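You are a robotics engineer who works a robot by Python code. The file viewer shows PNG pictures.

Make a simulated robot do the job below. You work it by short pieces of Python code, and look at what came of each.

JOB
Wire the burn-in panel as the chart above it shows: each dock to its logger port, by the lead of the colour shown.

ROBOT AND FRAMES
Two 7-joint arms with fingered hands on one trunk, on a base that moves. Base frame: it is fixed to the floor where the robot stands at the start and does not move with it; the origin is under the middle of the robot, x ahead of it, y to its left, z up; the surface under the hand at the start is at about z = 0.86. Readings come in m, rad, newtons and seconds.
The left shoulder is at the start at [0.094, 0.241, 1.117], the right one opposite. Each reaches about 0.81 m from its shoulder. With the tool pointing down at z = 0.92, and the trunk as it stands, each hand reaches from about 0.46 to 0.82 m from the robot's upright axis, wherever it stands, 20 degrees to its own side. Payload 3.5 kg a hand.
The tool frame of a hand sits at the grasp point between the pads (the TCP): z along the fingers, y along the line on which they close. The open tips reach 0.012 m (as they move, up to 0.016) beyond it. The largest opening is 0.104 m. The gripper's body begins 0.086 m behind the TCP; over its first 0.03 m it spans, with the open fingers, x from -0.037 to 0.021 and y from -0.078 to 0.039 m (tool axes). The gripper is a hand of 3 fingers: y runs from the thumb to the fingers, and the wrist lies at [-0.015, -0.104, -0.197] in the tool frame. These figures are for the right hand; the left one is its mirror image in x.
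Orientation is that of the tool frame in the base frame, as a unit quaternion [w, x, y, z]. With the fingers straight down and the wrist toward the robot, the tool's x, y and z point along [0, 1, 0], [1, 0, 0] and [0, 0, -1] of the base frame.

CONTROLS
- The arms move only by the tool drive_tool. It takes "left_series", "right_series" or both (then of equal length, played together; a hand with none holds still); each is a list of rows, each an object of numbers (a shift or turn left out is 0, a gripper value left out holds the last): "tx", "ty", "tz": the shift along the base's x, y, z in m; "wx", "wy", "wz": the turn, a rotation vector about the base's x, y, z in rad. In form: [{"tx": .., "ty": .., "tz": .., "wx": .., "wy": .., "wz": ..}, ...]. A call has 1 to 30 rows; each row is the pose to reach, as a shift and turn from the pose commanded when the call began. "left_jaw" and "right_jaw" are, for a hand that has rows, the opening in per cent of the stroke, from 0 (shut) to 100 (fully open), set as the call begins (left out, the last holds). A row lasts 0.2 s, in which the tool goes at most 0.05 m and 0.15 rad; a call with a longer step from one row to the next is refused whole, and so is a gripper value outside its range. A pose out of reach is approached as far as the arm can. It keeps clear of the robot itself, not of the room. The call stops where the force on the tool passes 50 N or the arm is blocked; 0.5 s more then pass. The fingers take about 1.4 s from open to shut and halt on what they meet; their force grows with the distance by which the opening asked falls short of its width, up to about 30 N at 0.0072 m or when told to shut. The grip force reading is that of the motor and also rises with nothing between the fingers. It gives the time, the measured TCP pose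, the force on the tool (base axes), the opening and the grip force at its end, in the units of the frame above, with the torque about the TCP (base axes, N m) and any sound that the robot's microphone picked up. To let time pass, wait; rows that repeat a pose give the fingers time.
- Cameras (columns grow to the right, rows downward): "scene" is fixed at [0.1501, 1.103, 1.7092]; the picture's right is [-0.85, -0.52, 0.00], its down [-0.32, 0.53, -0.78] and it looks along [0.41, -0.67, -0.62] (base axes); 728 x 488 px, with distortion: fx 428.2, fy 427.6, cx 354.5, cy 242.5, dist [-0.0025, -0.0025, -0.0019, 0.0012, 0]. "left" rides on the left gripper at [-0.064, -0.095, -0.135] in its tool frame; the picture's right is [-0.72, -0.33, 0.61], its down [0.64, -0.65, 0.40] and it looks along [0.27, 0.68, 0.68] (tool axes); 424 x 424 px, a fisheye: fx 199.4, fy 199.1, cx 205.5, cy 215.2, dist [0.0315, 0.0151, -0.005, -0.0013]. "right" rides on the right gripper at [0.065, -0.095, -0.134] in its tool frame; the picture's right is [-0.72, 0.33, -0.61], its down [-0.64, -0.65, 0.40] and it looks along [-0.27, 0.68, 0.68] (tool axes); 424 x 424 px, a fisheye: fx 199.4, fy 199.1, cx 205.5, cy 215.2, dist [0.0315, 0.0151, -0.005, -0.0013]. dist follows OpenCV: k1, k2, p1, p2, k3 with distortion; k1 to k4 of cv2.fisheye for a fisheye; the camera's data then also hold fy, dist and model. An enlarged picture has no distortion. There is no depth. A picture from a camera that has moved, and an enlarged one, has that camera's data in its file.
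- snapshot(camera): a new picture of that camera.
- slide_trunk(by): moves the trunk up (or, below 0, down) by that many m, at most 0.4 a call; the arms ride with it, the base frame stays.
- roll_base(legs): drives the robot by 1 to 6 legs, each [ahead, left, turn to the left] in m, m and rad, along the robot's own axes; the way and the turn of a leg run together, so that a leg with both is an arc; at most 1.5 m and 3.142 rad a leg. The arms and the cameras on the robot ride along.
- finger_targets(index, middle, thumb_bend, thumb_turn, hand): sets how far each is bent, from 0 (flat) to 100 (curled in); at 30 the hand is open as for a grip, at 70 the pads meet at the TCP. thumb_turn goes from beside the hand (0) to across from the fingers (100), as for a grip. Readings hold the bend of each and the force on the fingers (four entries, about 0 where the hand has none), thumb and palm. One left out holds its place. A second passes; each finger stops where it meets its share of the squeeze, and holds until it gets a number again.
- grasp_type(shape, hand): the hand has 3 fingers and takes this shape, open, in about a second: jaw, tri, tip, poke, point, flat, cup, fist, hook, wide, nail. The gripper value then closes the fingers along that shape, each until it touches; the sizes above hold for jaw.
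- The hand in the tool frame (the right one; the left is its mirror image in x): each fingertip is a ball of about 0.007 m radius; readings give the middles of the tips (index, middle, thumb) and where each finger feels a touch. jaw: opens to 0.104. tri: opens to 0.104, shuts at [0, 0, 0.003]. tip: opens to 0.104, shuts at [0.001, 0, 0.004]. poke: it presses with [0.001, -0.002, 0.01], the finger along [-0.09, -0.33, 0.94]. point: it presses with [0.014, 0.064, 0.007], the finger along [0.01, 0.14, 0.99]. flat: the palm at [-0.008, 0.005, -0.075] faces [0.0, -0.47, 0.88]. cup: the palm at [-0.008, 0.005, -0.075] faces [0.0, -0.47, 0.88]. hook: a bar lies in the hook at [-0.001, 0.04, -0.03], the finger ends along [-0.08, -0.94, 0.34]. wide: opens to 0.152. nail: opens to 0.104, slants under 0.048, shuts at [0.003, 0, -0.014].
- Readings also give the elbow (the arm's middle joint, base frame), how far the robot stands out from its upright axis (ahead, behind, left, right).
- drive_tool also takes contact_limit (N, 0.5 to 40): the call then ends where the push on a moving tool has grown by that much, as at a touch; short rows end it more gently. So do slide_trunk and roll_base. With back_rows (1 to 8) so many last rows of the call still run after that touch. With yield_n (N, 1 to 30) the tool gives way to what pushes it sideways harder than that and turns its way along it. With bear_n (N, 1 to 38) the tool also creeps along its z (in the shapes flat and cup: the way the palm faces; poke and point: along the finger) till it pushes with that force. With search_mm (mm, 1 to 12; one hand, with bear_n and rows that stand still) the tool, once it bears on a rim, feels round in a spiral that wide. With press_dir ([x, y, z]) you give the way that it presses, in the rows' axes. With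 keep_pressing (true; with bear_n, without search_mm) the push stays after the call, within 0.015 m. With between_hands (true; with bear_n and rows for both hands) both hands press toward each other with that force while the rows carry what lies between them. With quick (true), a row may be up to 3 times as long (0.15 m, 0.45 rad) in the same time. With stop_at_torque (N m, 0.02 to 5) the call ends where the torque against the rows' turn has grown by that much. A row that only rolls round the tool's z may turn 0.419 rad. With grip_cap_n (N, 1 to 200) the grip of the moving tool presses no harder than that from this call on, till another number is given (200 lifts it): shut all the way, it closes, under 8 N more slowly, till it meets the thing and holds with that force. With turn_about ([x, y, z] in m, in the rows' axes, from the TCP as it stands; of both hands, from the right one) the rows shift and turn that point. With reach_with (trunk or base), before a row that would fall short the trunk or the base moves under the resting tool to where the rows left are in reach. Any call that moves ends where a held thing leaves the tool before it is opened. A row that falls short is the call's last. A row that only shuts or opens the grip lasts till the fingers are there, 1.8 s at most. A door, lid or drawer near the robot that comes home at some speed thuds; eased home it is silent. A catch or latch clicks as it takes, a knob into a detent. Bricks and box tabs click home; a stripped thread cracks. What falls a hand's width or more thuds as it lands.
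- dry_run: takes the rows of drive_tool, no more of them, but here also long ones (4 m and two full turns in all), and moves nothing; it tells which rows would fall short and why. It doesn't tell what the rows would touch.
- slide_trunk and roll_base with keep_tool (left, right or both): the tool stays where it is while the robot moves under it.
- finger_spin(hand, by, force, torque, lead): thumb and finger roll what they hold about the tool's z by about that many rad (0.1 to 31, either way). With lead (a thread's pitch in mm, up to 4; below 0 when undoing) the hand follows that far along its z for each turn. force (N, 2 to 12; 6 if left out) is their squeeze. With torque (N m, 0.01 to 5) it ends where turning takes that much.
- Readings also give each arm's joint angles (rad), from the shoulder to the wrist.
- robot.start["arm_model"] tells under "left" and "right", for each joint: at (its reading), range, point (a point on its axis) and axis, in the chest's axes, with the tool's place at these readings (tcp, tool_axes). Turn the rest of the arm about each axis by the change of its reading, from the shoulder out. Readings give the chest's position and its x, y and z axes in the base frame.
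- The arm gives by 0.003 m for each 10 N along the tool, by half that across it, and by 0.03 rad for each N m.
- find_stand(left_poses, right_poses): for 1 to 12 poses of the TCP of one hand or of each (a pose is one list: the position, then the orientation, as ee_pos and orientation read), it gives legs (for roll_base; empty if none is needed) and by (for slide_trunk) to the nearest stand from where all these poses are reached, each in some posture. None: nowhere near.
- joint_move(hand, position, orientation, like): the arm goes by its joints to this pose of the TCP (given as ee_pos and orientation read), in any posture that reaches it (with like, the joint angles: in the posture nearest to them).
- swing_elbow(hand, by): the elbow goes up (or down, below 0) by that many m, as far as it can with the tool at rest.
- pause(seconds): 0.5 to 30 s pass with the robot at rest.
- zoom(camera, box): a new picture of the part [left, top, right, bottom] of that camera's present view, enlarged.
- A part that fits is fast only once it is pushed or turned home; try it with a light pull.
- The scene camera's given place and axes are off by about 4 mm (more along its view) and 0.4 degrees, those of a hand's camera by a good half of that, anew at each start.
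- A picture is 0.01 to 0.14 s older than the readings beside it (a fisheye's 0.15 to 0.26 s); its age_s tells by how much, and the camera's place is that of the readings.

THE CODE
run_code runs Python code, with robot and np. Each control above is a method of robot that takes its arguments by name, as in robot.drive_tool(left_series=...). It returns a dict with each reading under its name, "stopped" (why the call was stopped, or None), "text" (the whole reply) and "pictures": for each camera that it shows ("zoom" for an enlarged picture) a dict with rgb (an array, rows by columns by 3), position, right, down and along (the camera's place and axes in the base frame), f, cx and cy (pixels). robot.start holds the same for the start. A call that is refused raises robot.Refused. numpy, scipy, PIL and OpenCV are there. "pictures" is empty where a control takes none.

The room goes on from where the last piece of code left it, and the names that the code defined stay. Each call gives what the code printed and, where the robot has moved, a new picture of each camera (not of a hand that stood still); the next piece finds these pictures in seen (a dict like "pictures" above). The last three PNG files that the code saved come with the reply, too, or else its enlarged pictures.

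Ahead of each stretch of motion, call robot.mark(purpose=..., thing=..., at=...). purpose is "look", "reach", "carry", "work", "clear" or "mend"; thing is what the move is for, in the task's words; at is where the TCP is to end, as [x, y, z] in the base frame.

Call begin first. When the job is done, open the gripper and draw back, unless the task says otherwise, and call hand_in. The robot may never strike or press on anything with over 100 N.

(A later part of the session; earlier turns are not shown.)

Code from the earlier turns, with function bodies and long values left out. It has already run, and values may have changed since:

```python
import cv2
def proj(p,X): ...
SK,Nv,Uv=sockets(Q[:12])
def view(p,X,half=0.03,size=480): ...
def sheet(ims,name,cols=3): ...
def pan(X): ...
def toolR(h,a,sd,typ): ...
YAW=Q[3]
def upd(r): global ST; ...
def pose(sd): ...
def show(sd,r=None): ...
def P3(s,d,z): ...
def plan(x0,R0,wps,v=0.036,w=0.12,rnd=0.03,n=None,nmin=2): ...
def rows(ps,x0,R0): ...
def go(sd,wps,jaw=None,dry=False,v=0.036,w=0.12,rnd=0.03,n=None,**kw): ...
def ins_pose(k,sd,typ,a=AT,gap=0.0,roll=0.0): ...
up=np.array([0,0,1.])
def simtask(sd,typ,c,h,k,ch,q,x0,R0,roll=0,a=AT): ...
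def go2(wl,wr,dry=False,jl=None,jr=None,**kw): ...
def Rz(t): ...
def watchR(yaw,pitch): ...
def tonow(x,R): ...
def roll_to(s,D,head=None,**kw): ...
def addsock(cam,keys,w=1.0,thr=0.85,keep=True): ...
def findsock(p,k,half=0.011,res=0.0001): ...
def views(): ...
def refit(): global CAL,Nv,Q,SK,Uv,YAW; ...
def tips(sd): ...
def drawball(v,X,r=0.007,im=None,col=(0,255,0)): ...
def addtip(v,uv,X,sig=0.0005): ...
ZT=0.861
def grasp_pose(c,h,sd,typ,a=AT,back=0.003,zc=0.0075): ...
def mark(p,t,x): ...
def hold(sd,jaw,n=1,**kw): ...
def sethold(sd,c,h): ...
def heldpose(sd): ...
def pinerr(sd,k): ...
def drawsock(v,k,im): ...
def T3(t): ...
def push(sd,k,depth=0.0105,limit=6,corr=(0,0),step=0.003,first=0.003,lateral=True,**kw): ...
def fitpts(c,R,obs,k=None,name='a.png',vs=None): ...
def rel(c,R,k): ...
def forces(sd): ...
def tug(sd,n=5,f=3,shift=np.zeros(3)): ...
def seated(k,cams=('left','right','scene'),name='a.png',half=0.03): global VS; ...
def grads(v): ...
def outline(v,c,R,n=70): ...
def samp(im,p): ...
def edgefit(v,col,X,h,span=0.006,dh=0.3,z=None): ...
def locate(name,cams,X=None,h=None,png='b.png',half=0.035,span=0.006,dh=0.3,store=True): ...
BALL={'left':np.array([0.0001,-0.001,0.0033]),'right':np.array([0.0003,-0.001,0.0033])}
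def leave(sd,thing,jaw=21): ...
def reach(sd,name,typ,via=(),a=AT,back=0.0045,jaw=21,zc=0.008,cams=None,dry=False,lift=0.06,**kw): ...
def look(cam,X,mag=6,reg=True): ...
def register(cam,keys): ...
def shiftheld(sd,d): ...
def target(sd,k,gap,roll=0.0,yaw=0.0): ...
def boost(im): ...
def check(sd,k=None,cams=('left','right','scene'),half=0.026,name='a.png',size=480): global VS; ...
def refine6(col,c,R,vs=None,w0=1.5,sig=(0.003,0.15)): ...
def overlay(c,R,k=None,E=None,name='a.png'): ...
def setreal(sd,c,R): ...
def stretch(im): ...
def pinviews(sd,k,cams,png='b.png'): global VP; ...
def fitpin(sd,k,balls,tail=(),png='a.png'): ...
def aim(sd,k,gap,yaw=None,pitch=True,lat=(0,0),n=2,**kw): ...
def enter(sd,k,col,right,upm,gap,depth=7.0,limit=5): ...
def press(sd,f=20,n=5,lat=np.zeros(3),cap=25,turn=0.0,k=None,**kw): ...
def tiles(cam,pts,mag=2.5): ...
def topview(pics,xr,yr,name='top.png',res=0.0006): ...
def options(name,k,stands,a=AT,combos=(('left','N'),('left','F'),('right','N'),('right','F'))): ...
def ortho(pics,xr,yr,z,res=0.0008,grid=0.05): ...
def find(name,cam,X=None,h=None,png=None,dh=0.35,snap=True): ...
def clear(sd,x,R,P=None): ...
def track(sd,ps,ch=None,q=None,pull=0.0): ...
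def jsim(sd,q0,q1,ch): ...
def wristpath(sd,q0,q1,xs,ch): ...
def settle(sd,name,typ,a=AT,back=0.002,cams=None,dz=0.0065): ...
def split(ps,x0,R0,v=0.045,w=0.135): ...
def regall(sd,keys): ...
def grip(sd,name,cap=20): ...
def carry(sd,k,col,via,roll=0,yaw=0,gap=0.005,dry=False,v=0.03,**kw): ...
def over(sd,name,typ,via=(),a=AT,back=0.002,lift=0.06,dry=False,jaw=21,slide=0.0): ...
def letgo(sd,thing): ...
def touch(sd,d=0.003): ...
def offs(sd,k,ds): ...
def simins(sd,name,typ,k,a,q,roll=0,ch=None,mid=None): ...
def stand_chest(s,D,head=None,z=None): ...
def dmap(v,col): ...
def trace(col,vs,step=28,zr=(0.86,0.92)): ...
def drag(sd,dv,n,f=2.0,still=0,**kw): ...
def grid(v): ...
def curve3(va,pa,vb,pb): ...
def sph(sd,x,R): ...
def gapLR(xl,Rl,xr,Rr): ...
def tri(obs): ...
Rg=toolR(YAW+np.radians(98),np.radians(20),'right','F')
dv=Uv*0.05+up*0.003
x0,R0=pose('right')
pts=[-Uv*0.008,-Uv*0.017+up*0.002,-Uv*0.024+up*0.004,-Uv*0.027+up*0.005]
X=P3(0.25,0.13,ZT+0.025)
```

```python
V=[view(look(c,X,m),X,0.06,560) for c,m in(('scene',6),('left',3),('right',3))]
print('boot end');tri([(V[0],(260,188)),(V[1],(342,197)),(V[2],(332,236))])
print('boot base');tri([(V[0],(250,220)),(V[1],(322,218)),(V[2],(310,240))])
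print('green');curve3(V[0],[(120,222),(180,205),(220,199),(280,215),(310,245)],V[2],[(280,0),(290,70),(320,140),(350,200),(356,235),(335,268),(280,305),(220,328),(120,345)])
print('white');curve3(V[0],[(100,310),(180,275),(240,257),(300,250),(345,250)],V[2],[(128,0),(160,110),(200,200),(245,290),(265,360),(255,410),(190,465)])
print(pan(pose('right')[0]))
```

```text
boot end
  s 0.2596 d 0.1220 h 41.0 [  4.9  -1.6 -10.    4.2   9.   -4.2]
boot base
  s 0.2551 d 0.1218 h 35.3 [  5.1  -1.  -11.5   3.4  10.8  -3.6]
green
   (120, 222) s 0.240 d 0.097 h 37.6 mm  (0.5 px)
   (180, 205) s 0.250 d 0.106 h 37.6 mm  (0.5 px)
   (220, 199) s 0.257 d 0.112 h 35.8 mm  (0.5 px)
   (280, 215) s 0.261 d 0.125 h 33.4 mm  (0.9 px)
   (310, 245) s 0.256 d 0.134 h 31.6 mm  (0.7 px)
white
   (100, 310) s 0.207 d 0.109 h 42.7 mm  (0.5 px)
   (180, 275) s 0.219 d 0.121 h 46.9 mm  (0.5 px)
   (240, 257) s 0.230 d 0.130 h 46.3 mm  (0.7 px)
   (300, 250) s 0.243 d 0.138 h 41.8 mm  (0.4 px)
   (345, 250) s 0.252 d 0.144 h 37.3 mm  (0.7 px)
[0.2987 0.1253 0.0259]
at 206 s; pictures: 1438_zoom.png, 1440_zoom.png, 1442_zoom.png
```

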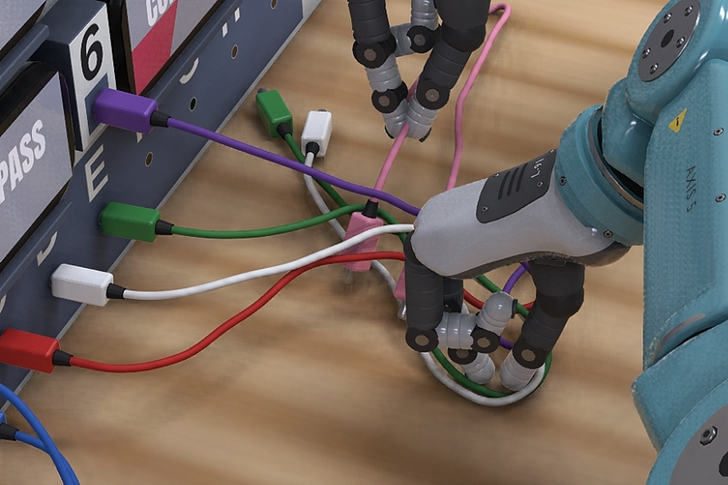

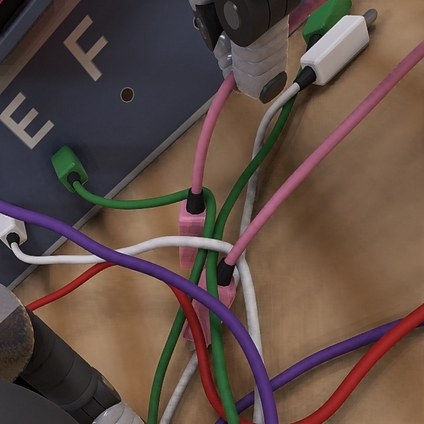

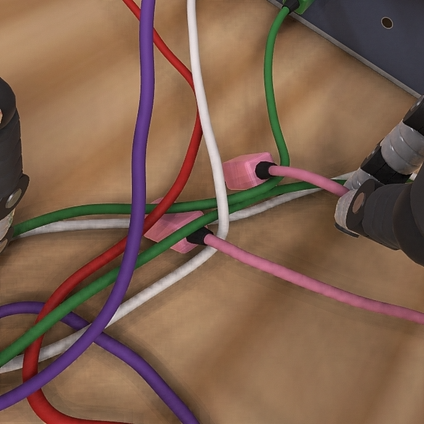

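```python
pts=[-Uv*0.009+up*0.001,-Uv*0.017+up*0.005,-Uv*0.022+up*0.015,-Uv*0.024+up*0.028,-Uv*0.024+up*0.04]
upd(robot.drive_tool(right_series=[T3(p) for p in pts],contact_limit=3));show('right');forces('right');forces('left')
X=P3(0.25,0.13,ZT+0.05)
sheet([boost(view(look(c,X,m),X,0.06,560)['rgb']) for c,m in(('scene',6),('left',2.5),('right',2.5))],'a.png')
```

```text
right t 209.0 stop: None | tcp [0.7146 0.2817 0.9677] pan [0.2741 0.1252 0.0666] F [0.1, 0.3, 0.2] w 0.0001 grip 20.0 
   q [0.787, 0.171, -0.813, 1.511, 0.449, -1.189, 0.82] elbow [0.4832, -0.05, 1.0794]
   force right -0.3 out -0.2 up 0.2 [0.1, 0.1, 0.0, 0.1, 0.0, 0.0] [0.0023, 0.0026, 0.0039] [-0.0004, -0.004, 0.0028]
   force right 1.7 out -0.5 up 1.9 [0.0, 0.0, 0.0, 0.0, 0.0, 0.1] [-0.0011, 0.0085, 0.0041] [-0.0004, -0.0086, 0.0028]
at 211 s; pictures: scene, right, a.png
```

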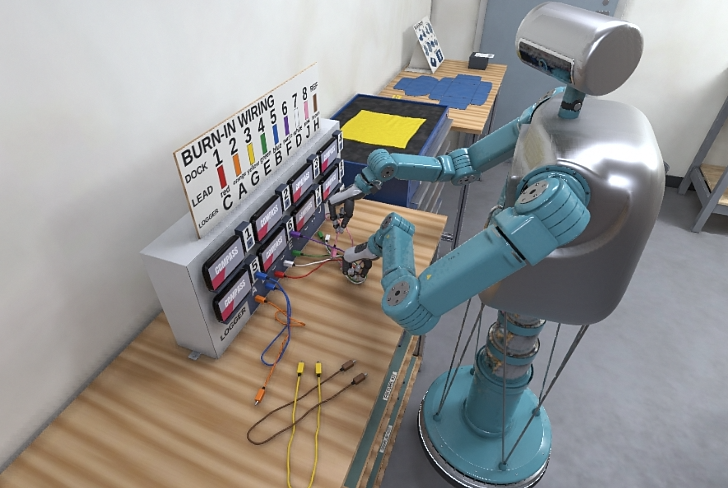

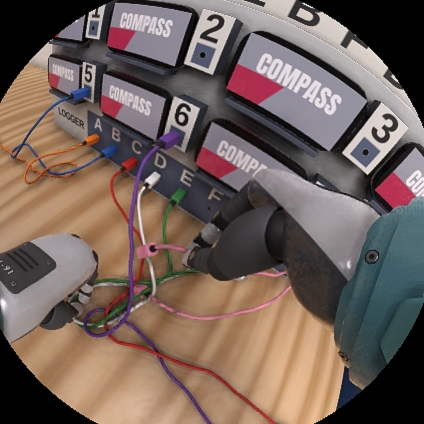

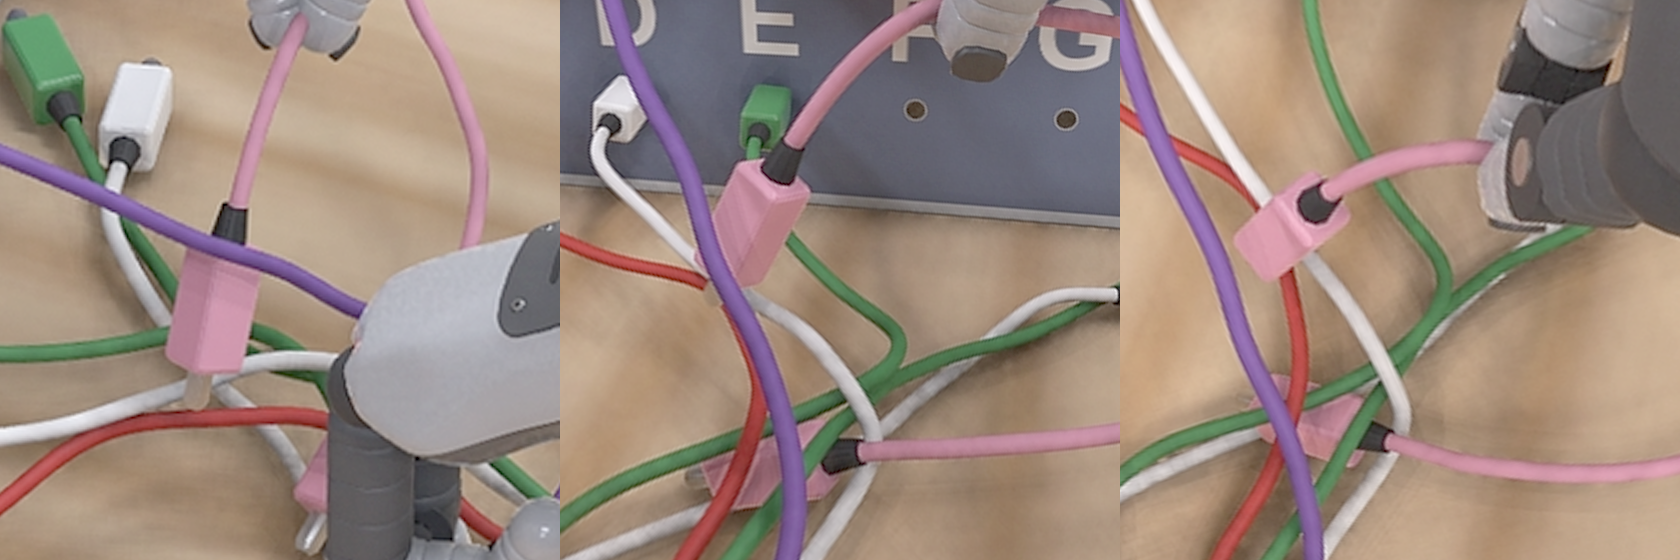

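```python
x0,R0=pose('right');xe=P3(0.44,0.112,ZT+0.0135)
mark('carry','pink lead, to clear bench',xe)
W=[(P3(0.34,0.12,ZT+0.10),R0),(P3(0.40,0.113,ZT+0.04),R0),(xe,R0)]
go('right',W,v=0.025)
X=P3(0.37,0.12,ZT+0.01)
sheet([boost(view(look(c,X,m),X,0.14,560)['rgb']) for c,m in(('scene',4),('left',2),('right',1.5))],'a.png')
```

```text
right t 213.0 stop: None | tcp [0.7588 0.1204 0.8747] pan [ 0.4406  0.11   -0.0264] F [-0.1, 0.2, 0.6] w 0.0001 grip 20.1 
   q [0.642, 0.485, -0.721, 1.372, 0.775, -0.846, 0.454] elbow [0.4519, -0.1499, 1.0753]
at 213 s; pictures: scene, right, a.png
```

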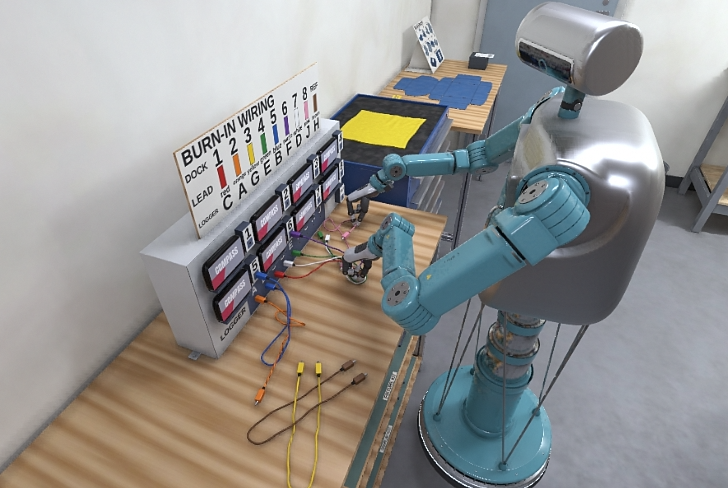

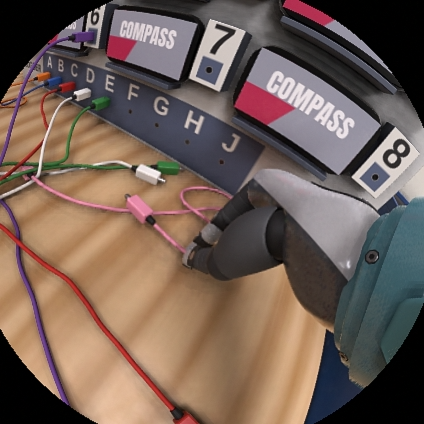

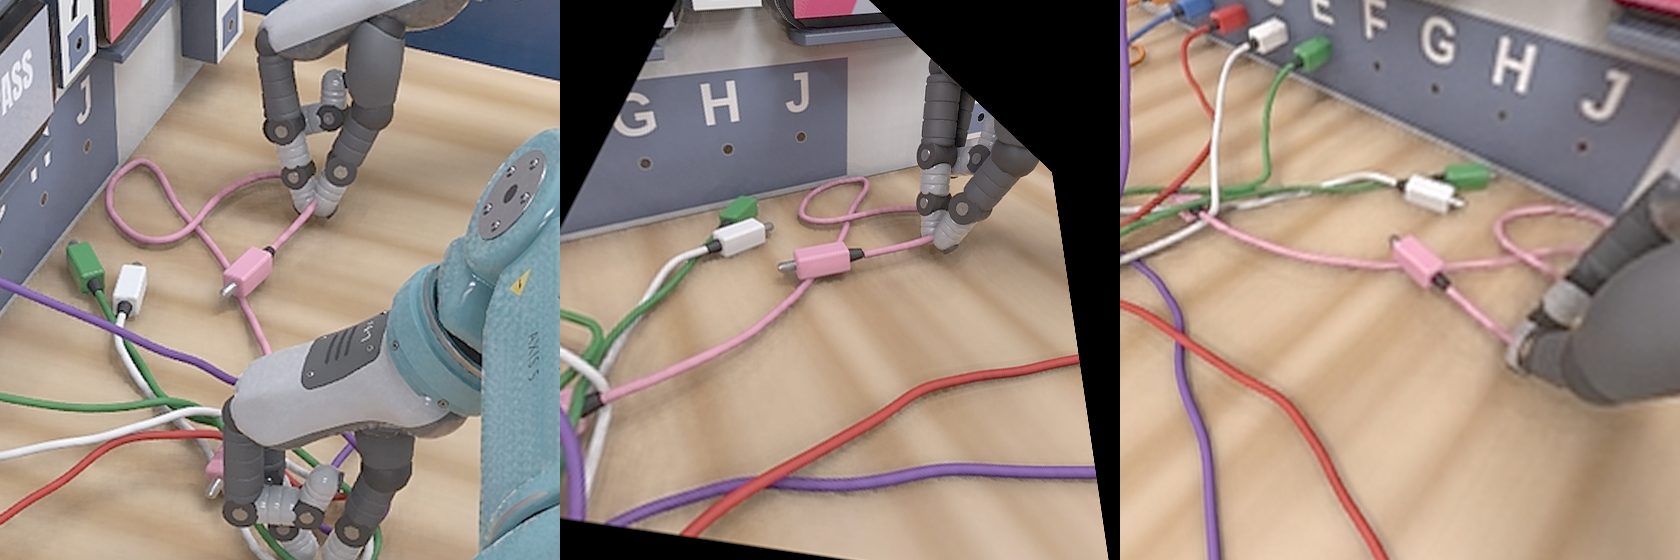

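```python
x0,R0=pose('right');xe=P3(0.478,0.128,ZT+0.0125)
go('right',[(xe,R0)],v=0.02);mark('clear','pink lead',xe+up*0.04);hold('right',13)
X=P3(0.27,0.145,ZT+0.012)
V=[view(look(c,X,m),X,0.06,560) for c,m in(('scene',6),('left',3),('right',4))]
ims=[]
for v in V:
    im=boost(v['rgb']).copy();ims.append(im)
sheet(ims,'a.png')
```

```text
right t 214.2 stop: None | tcp [0.7467 0.0807 0.873 ] pan [ 0.4776  0.1288 -0.0281] F [-0.7, 0.2, 0.3] w 0.0001 grip 20.4 
   q [0.578, 0.593, -0.686, 1.452, 0.843, -0.831, 0.417] elbow [0.4392, -0.1795, 1.0775]
right t 215.5 stop: None | tcp [0.7467 0.0808 0.8738] pan [ 0.4775  0.1288 -0.0273] F [-0.7, -0.1, 0.7] w 0.0137 grip 7.4 
   q [0.579, 0.593, -0.688, 1.452, 0.843, -0.833, 0.417] elbow [0.4392, -0.1795, 1.0775]
   fingers [0.0, 0.1, 0.1, 0.1, 0.0, 0.0] [[0.0012, 0.0122, 0.0041], [-0.0084, -0.0045, -0.0484], [-0.0004, -0.0142, 0.0029]]
at 217 s; pictures: scene, right, a.png
```

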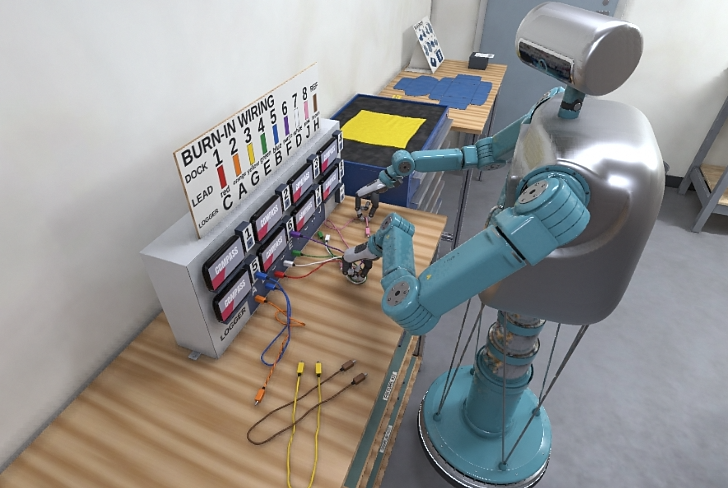

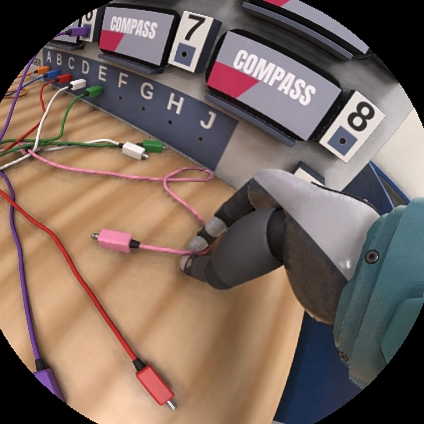

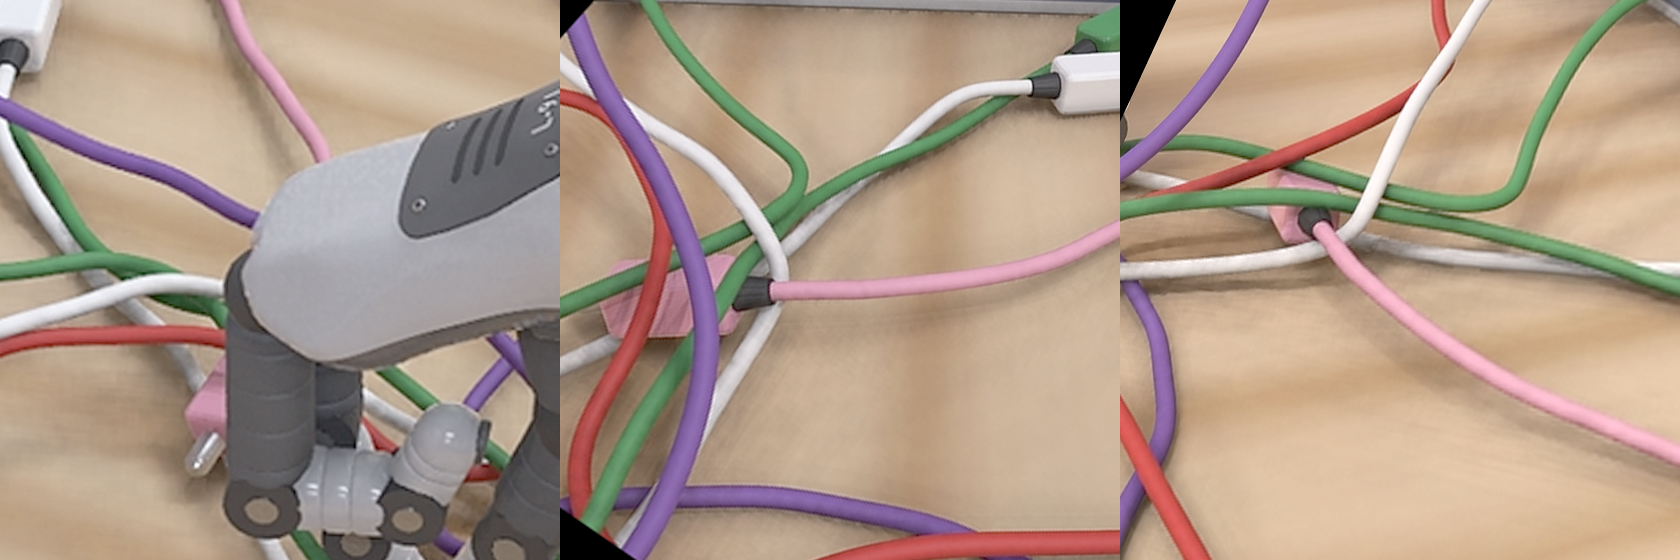

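```python
print('boot end');tri([(V[1],(212,291)),(V[2],(201,229))])
C=curve3(V[1],[(240,290),(280,289),(320,286),(360,283),(420,272),(480,260)],V[2],[(201,229),(220,255),(250,290),(300,335),(370,375),(450,410),(555,455)])
print('on bench check');curve3(V[1],[(340,157),(380,140)],V[2],[(300,222),(400,235),(480,257),(555,280)])
for sd in('right',):print(gapLR(*pose('left'),P3(0.275,0.147,ZT+0.009),Rg))
```

```text
boot end
  s 0.2573 d 0.1583 h 20.5 [ 0.   0.1  0.  -0.1]
   (240, 290) s 0.263 d 0.159 h 21.4 mm  (0.1 px)
   (280, 289) s 0.271 d 0.159 h 22.3 mm  (0.2 px)
   (320, 286) s 0.279 d 0.159 h 23.5 mm  (0.2 px)
   (360, 283) s 0.286 d 0.159 h 24.7 mm  (0.2 px)
   (420, 272) s 0.297 d 0.161 h 30.4 mm  (0.1 px)
   (480, 260) s 0.308 d 0.163 h 35.8 mm  (0.2 px)
on bench check
   (340, 157) s 0.282 d 0.105 h 16.0 mm  (0.2 px)
   (380, 140) s 0.292 d 0.096 h 15.4 mm  (0.2 px)
(np.float64(0.023), (np.int64(10), np.int64(10)))
at 217 s; pictures: none, as the robot has not moved
```

```python
Rg=toolR(YAW+np.radians(98),np.radians(24),'right','F');G=P3(0.272,0.148,ZT+0.009);xg=G-Rg@BALL['right'];x0,R0=pose('right')
W=[(x0+up*0.04,R0),(P3(0.31,0.148,ZT+0.055),Rg),(xg+up*0.017+Uv*0.004,Rg)]
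ps=go('right',W,dry=True);print(min(gapLR(*pose('left'),*p)[0] for p in ps),gapLR(*pose('left'),xg,Rg))
mark('reach','second leg of the pink lead',xg);go('right',W,v=0.03)
V=[view(look(c,G,m),G,0.04,560) for c,m in(('scene',6),('left',4),('right',4))];ims=[]
for v in V:
    im=boost(v['rgb']).copy()
    for h,col in((0.005,(0,0,255)),(0.010,(0,255,0)),(0.015,(255,0,0))):
        for s in(0.255,0.265,0.275,0.285,0.295): cv2.circle(im,tuple(int(a) for a in proj(v,P3(s,0.148,ZT+h))),2,col,-1)
    ims.append(im)
sheet(ims,'a.png')
```

```text
9 rows: every row is in reach
right fingertips at the last pose, as now bent (base frame): [[0.702, 0.279, 0.887], [0.699, 0.245, 0.932], [0.684, 0.272, 0.888]]
0.032 (np.float64(0.025), (np.int64(10), np.int64(10)))
right t 219.1 stop: None | tcp [0.6945 0.2741 0.8895] pan [ 0.278   0.1463 -0.0116] F [-0.2, -0.1, 0.4] w 0.012 grip 0.1 
   q [0.628, 0.199, -0.822, 1.447, 0.422, -0.958, 0.791] elbow [0.446, -0.0636, 1.0512]
at 219 s; pictures: scene, right, a.png
```

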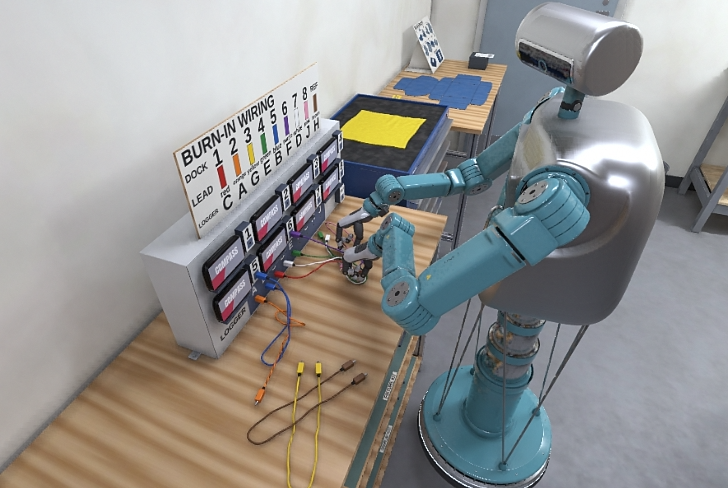

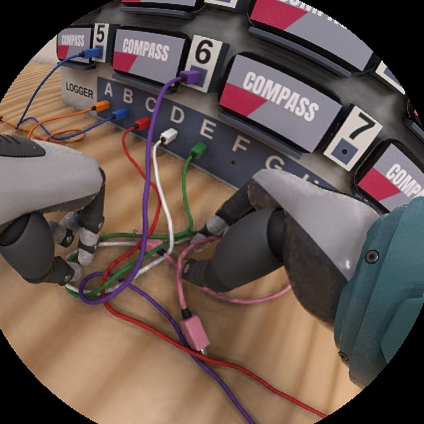

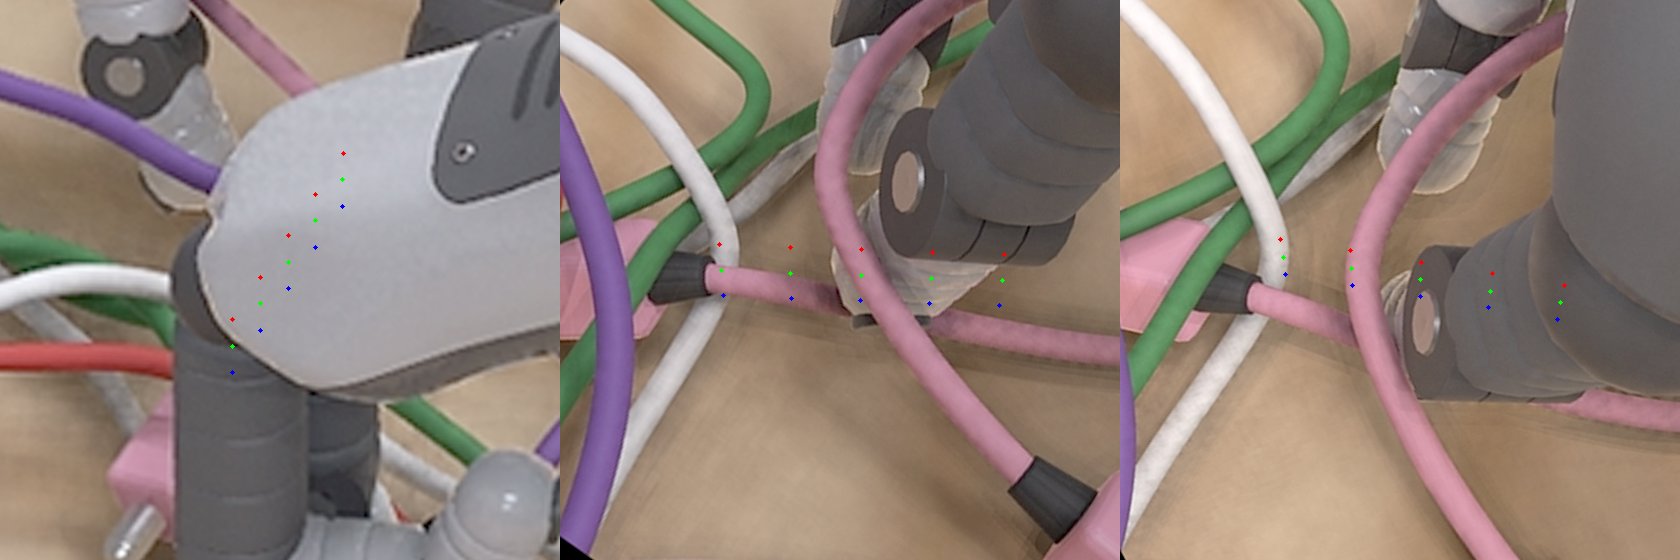

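```python
X=P3(0.32,0.15,ZT+0.02)
sheet([boost(view(look(c,X,m),X,0.11,700)['rgb']) for c,m in(('scene',5),('left',2))],'a.png')
X=P3(0.29,0.16,ZT+0.02);sheet([boost(view(look('right',X,1.5),X,0.1,700)['rgb'])],'b.png')
```

```text
at 219 s; pictures: a.png, b.png
```

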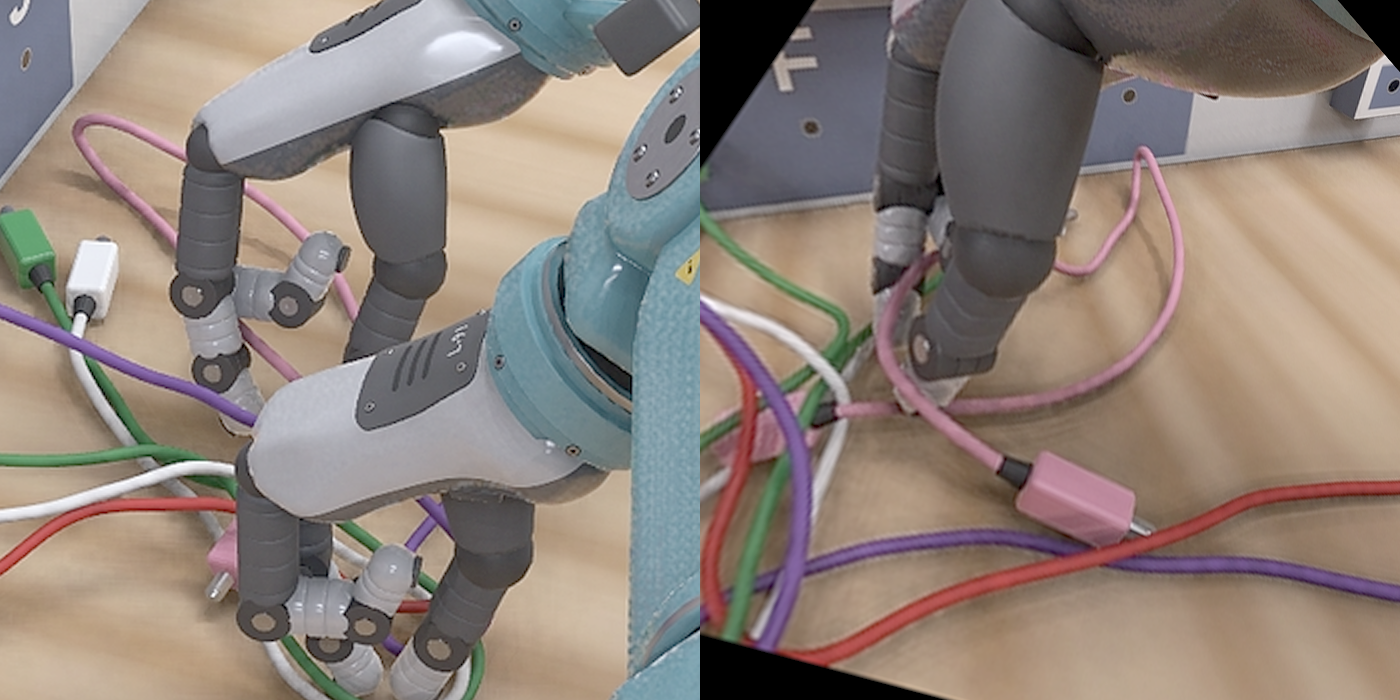

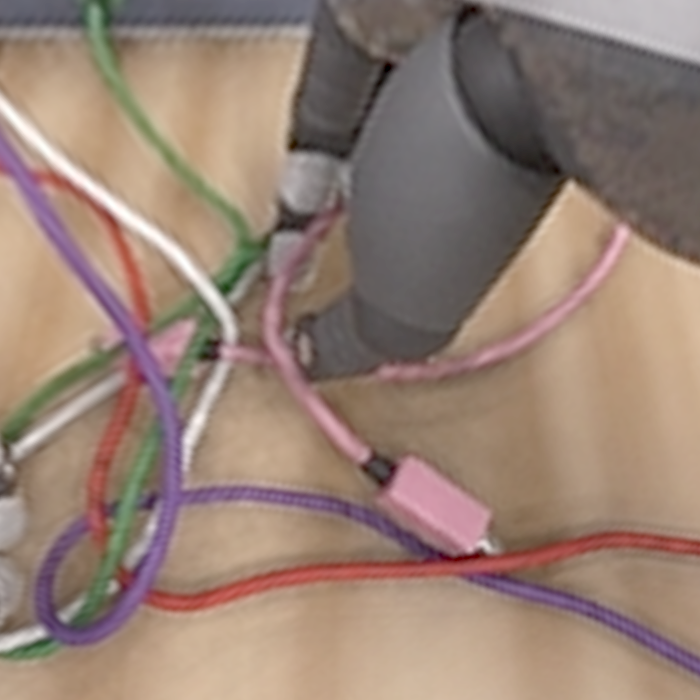

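```python
G=P3(0.270,0.1545,ZT+0.0075);xg=G-Rg@BALL['right'];x0,R0=pose('right')
ps=[(x0+(xg-x0)*np.array([f1,f1,f2]),Rg) for f1,f2 in((0.6,0.15),(0.9,0.4),(1,0.65),(1,0.85),(1,1))]
upd(robot.drive_tool(right_series=rows(ps,x0,R0),right_jaw=16,contact_limit=2.5));show('right');print([(pan(t).round(4),round((t[2]-ZT)*1e3,1)) for t in tips('right')])
sheet([boost(view(look(c,G+up*0.005,m),G+up*0.005,0.035,560)['rgb']) for c,m in(('left',5),('right',5))],'a.png')
```

```text
right t 220.7 stop: None | tcp [0.6856 0.2797 0.8723] pan [ 0.271   0.1541 -0.0288] F [-0.1, 0.4, 2.2] w 0.0186 grip 0.0 
   q [0.604, 0.178, -0.833, 1.412, 0.394, -0.925, 0.796] elbow [0.4417, -0.0583, 1.0473]
[(array([ 0.2666,  0.1393, -0.0323]), np.float64(7.8)), (array([0.2984, 0.1538, 0.0105]), np.float64(50.6)), (array([ 0.2724,  0.1703, -0.0309]), np.float64(9.2))]
at 221 s; pictures: scene, right, a.png
```

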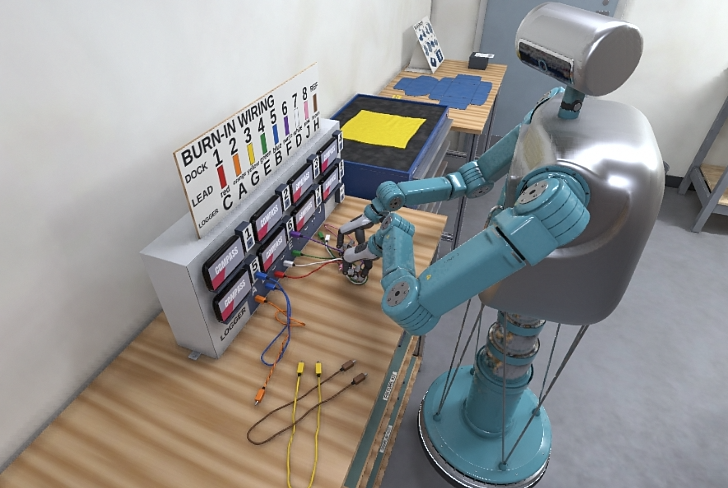

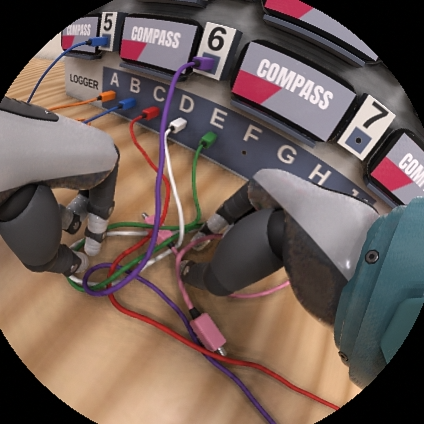

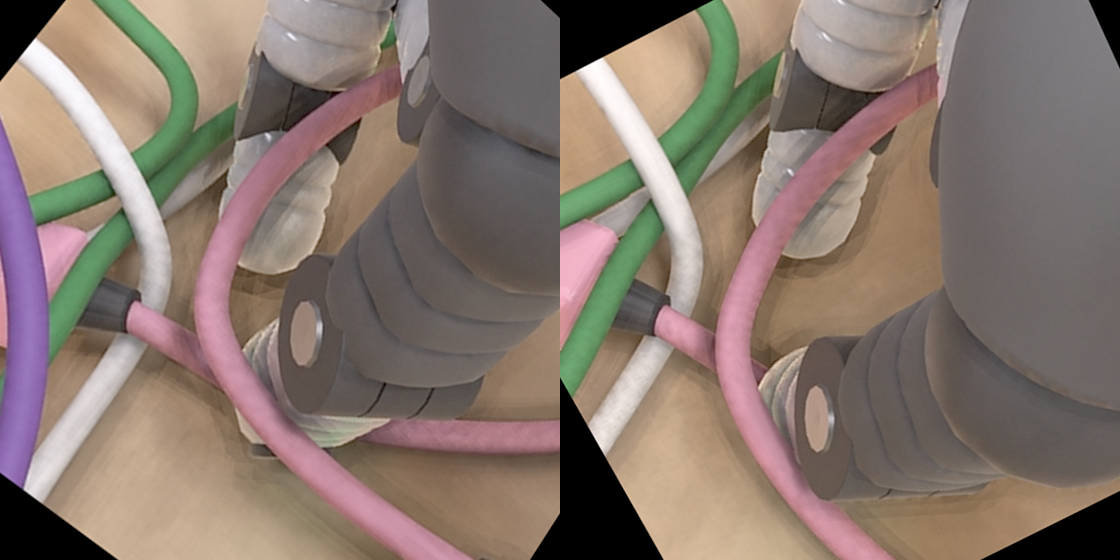

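```python
dv=-Nv*0.008
upd(robot.drive_tool(right_series=[T3(up*0.008),T3(up*0.014+dv*0.5),T3(up*0.015+dv)],right_jaw=18));show('right');print([(pan(t).round(4),round((t[2]-ZT)*1e3,1)) for t in tips('right')])
G=P3(0.27,0.16,ZT+0.012)
V=[view(look(c,G,m),G,0.035,560) for c,m in(('left',5),('right',5))];ims=[]
for v in V:
    im=boost(v['rgb']).copy()
    for h,col in((0.005,(0,0,255)),(0.010,(0,255,0)),(0.015,(255,0,0))):
        for s in(0.255,0.265,0.275,0.285,0.295): cv2.circle(im,tuple(int(a) for a in proj(v,P3(s,0.16,ZT+h))),2,col,-1)
    ims.append(im);print(pan(v['position']))
sheet(ims,'a.png')
```

```text
right t 221.9 stop: None | tcp [0.6779 0.2786 0.8869] pan [ 0.2707  0.1619 -0.0142] F [-0.3, -0.2, -0.4] w 0.019 grip 0.0 
   q [0.592, 0.195, -0.826, 1.494, 0.382, -0.984, 0.82] elbow [0.4388, -0.0675, 1.0456]
[(array([ 0.2663,  0.1459, -0.0181]), np.float64(22.1)), (array([0.2981, 0.1616, 0.0251]), np.float64(65.2)), (array([ 0.2722,  0.1797, -0.0164]), np.float64(23.7))]
[0.2796 0.295  0.1103]
[0.2806 0.2559 0.135 ]
at 222 s; pictures: scene, right, a.png
```

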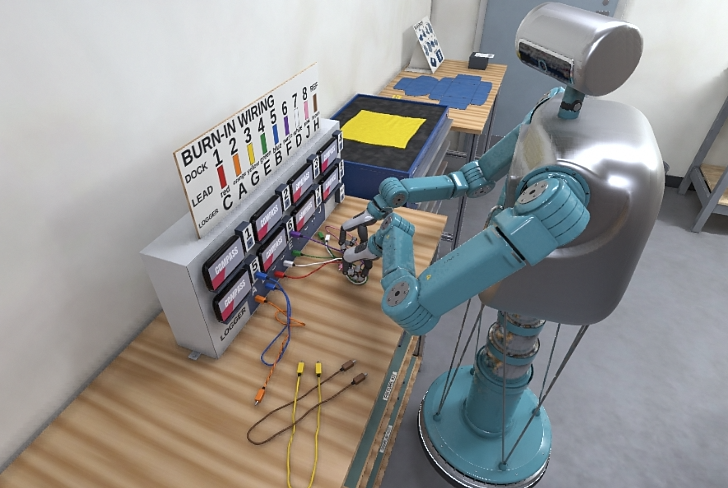

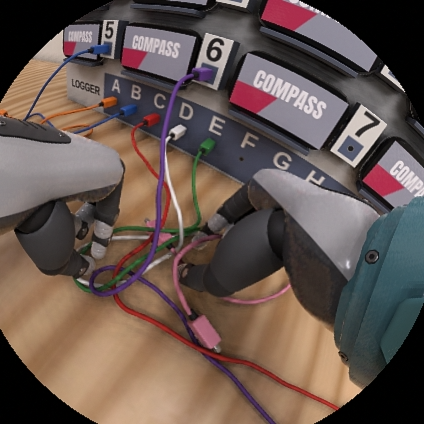

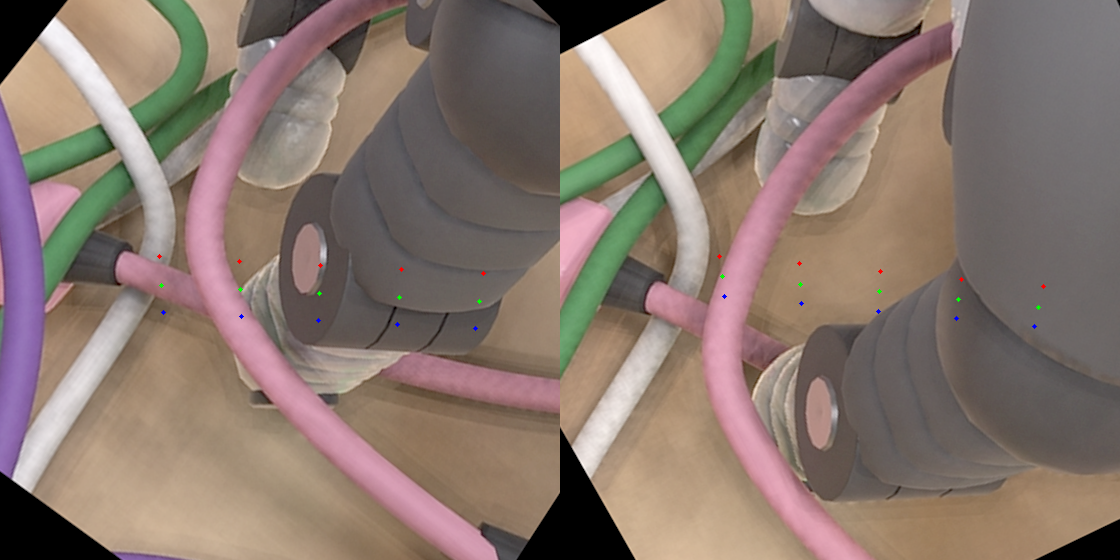

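```python
G=P3(0.266,0.1675,ZT+0.008);xg=G-Rg@BALL['right'];x0,R0=pose('right')
ps=[(x0+(xg-x0)*np.array([f1,f1,f2]),Rg) for f1,f2 in((0.8,0.15),(1,0.45),(1,0.75),(1,1))]
upd(robot.drive_tool(right_series=rows(ps,x0,R0),contact_limit=2.5));show('right');print([(pan(t).round(4),round((t[2]-ZT)*1e3,1)) for t in tips('right')])
sheet([boost(view(look(c,G+up*0.005,m),G+up*0.005,0.035,560)['rgb']) for c,m in(('left',5),('right',5))],'a.png')
```

```text
right t 223.5 stop: stopped in row 4 (right hand): the force on the tool changed by as much as was asked; the commanded pose now lies on the row's line, as far along as the tool got | tcp [0.673  0.2803 0.8729] pan [ 0.2682  0.1664 -0.0282] F [-0.7, 0.0, 0.4] w 0.0187 grip 0.0 
   q [0.564, 0.187, -0.829, 1.473, 0.354, -0.941, 0.831] elbow [0.4296, -0.0616, 1.0391]
[(array([ 0.2639,  0.1504, -0.032 ]), np.float64(8.1)), (array([0.2959, 0.1665, 0.0108]), np.float64(50.9)), (array([ 0.2687,  0.1832, -0.0311]), np.float64(9.0))]
at 224 s; pictures: scene, right, a.png
```

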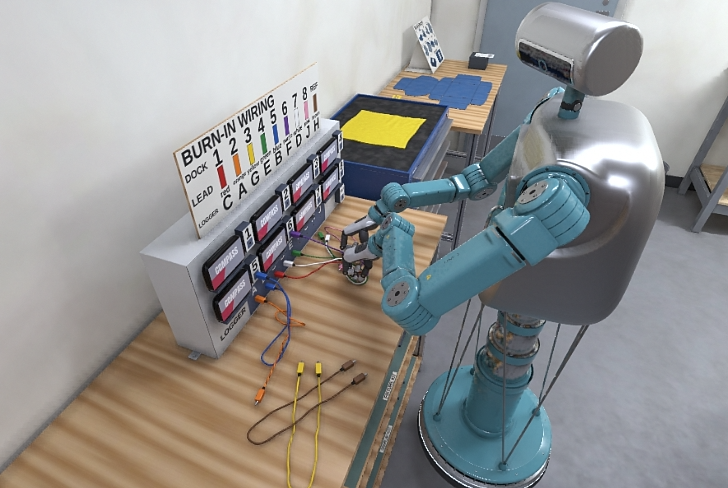

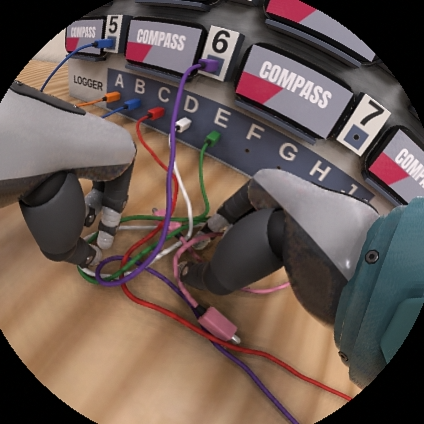

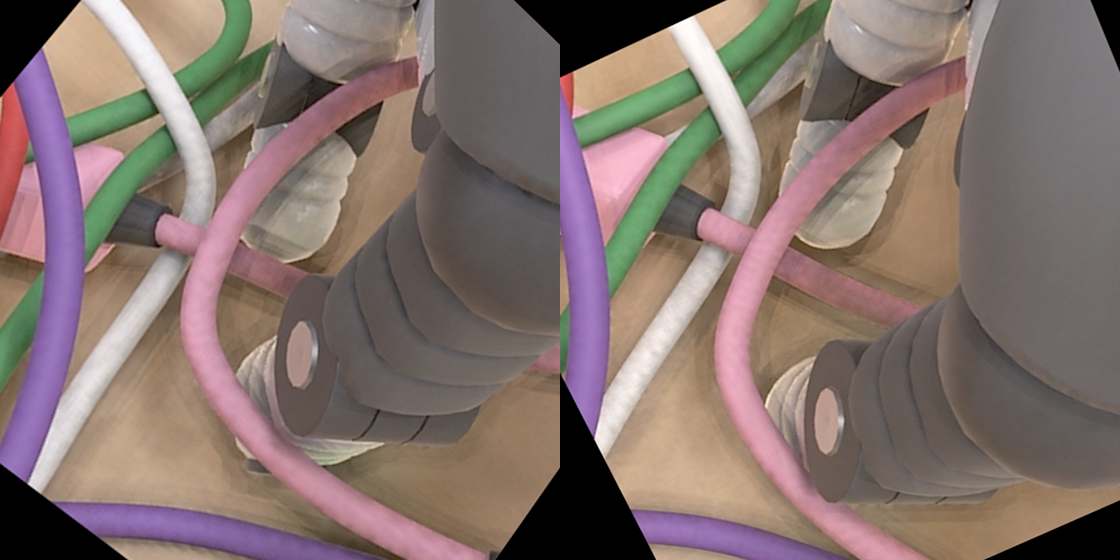

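```python
hold('right',0,grip_cap_n=20)
V0=[boost(view(look(c,G+up*0.005,m),G+up*0.005,0.04,500)['rgb']) for c,m in(('left',4),('right',4))]
sheet(V0,'a.png')
```

```text
right t 224.2 stop: None | tcp [0.673  0.2804 0.873 ] pan [ 0.2681  0.1664 -0.0281] F [0.0, 0.1, -0.5] w 0.003 grip 0.2 
   q [0.564, 0.187, -0.829, 1.475, 0.354, -0.941, 0.831] elbow [0.4296, -0.0616, 1.0391]
   fingers [0.0, 0.1, 0.1, 0.0, 0.8, 0.0] [[0.0015, 0.009, 0.0056], [-0.009, -0.0037, -0.0469], [-0.0001, -0.0105, 0.0032]]
at 225 s; pictures: scene, right, a.png
```

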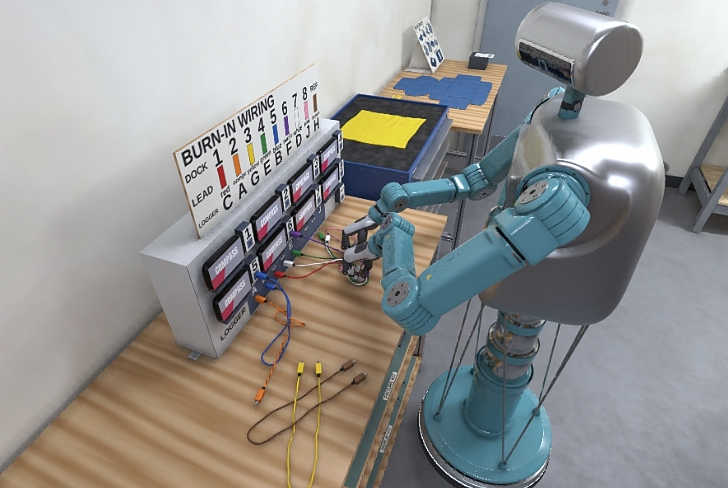

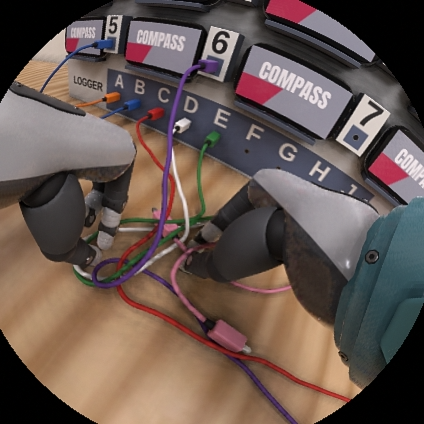

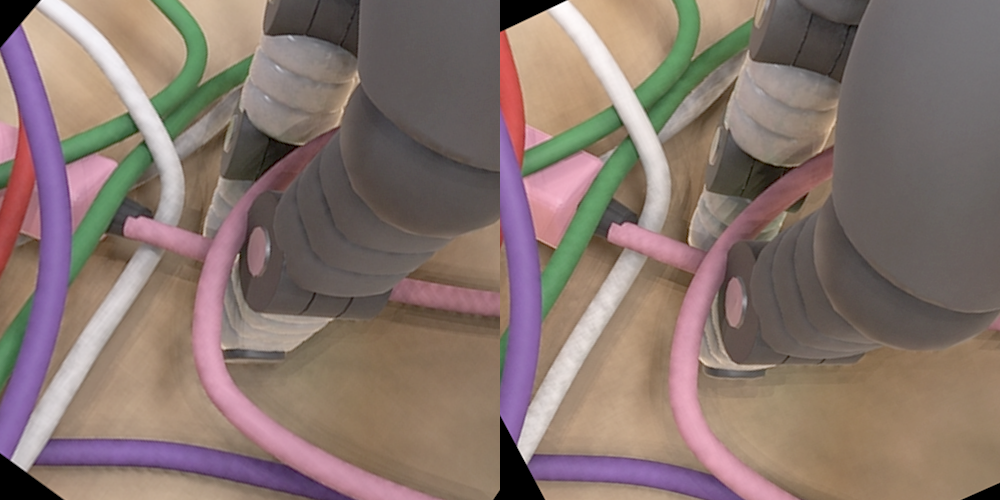

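```python
x0,R0=pose('right');mark('work','draw the second pink plug out from under the other leads',x0+up*0.03+Uv*0.08)
pts=[up*0.003,up*0.009-Uv*0.001,up*0.016-Uv*0.003,up*0.02-Uv*0.004]
upd(robot.drive_tool(right_series=[T3(p) for p in pts],contact_limit=5));show('right');forces('right');forces('left')
X=P3(0.25,0.16,ZT+0.02)
sheet([boost(view(look(c,X,m),X,0.05,560)['rgb']) for c,m in(('scene',6),('left',3),('right',3))],'a.png')
```

```text
right t 226.1 stop: None | tcp [0.673  0.2848 0.8938] pan [ 0.2637  0.1656 -0.0073] F [0.1, 1.2, -0.8] w 0.0 grip 9.3 
   q [0.579, 0.183, -0.82, 1.525, 0.354, -1.005, 0.843] elbow [0.4335, -0.0635, 1.0378]
   force right -1.2 out -0.3 up -0.8 [0.0, 0.0, 0.1, 0.1, 0.1, 0.0] [0.0021, 0.0019, 0.0039] [0.0014, -0.0043, 0.0035]
   force right -0.1 out 0.3 up 0.4 [0.1, 0.1, 0.0, 0.1, 0.0, 0.0] [-0.0011, 0.0085, 0.0041] [0.0, -0.0087, 0.0022]
at 226 s; pictures: scene, right, a.png
```

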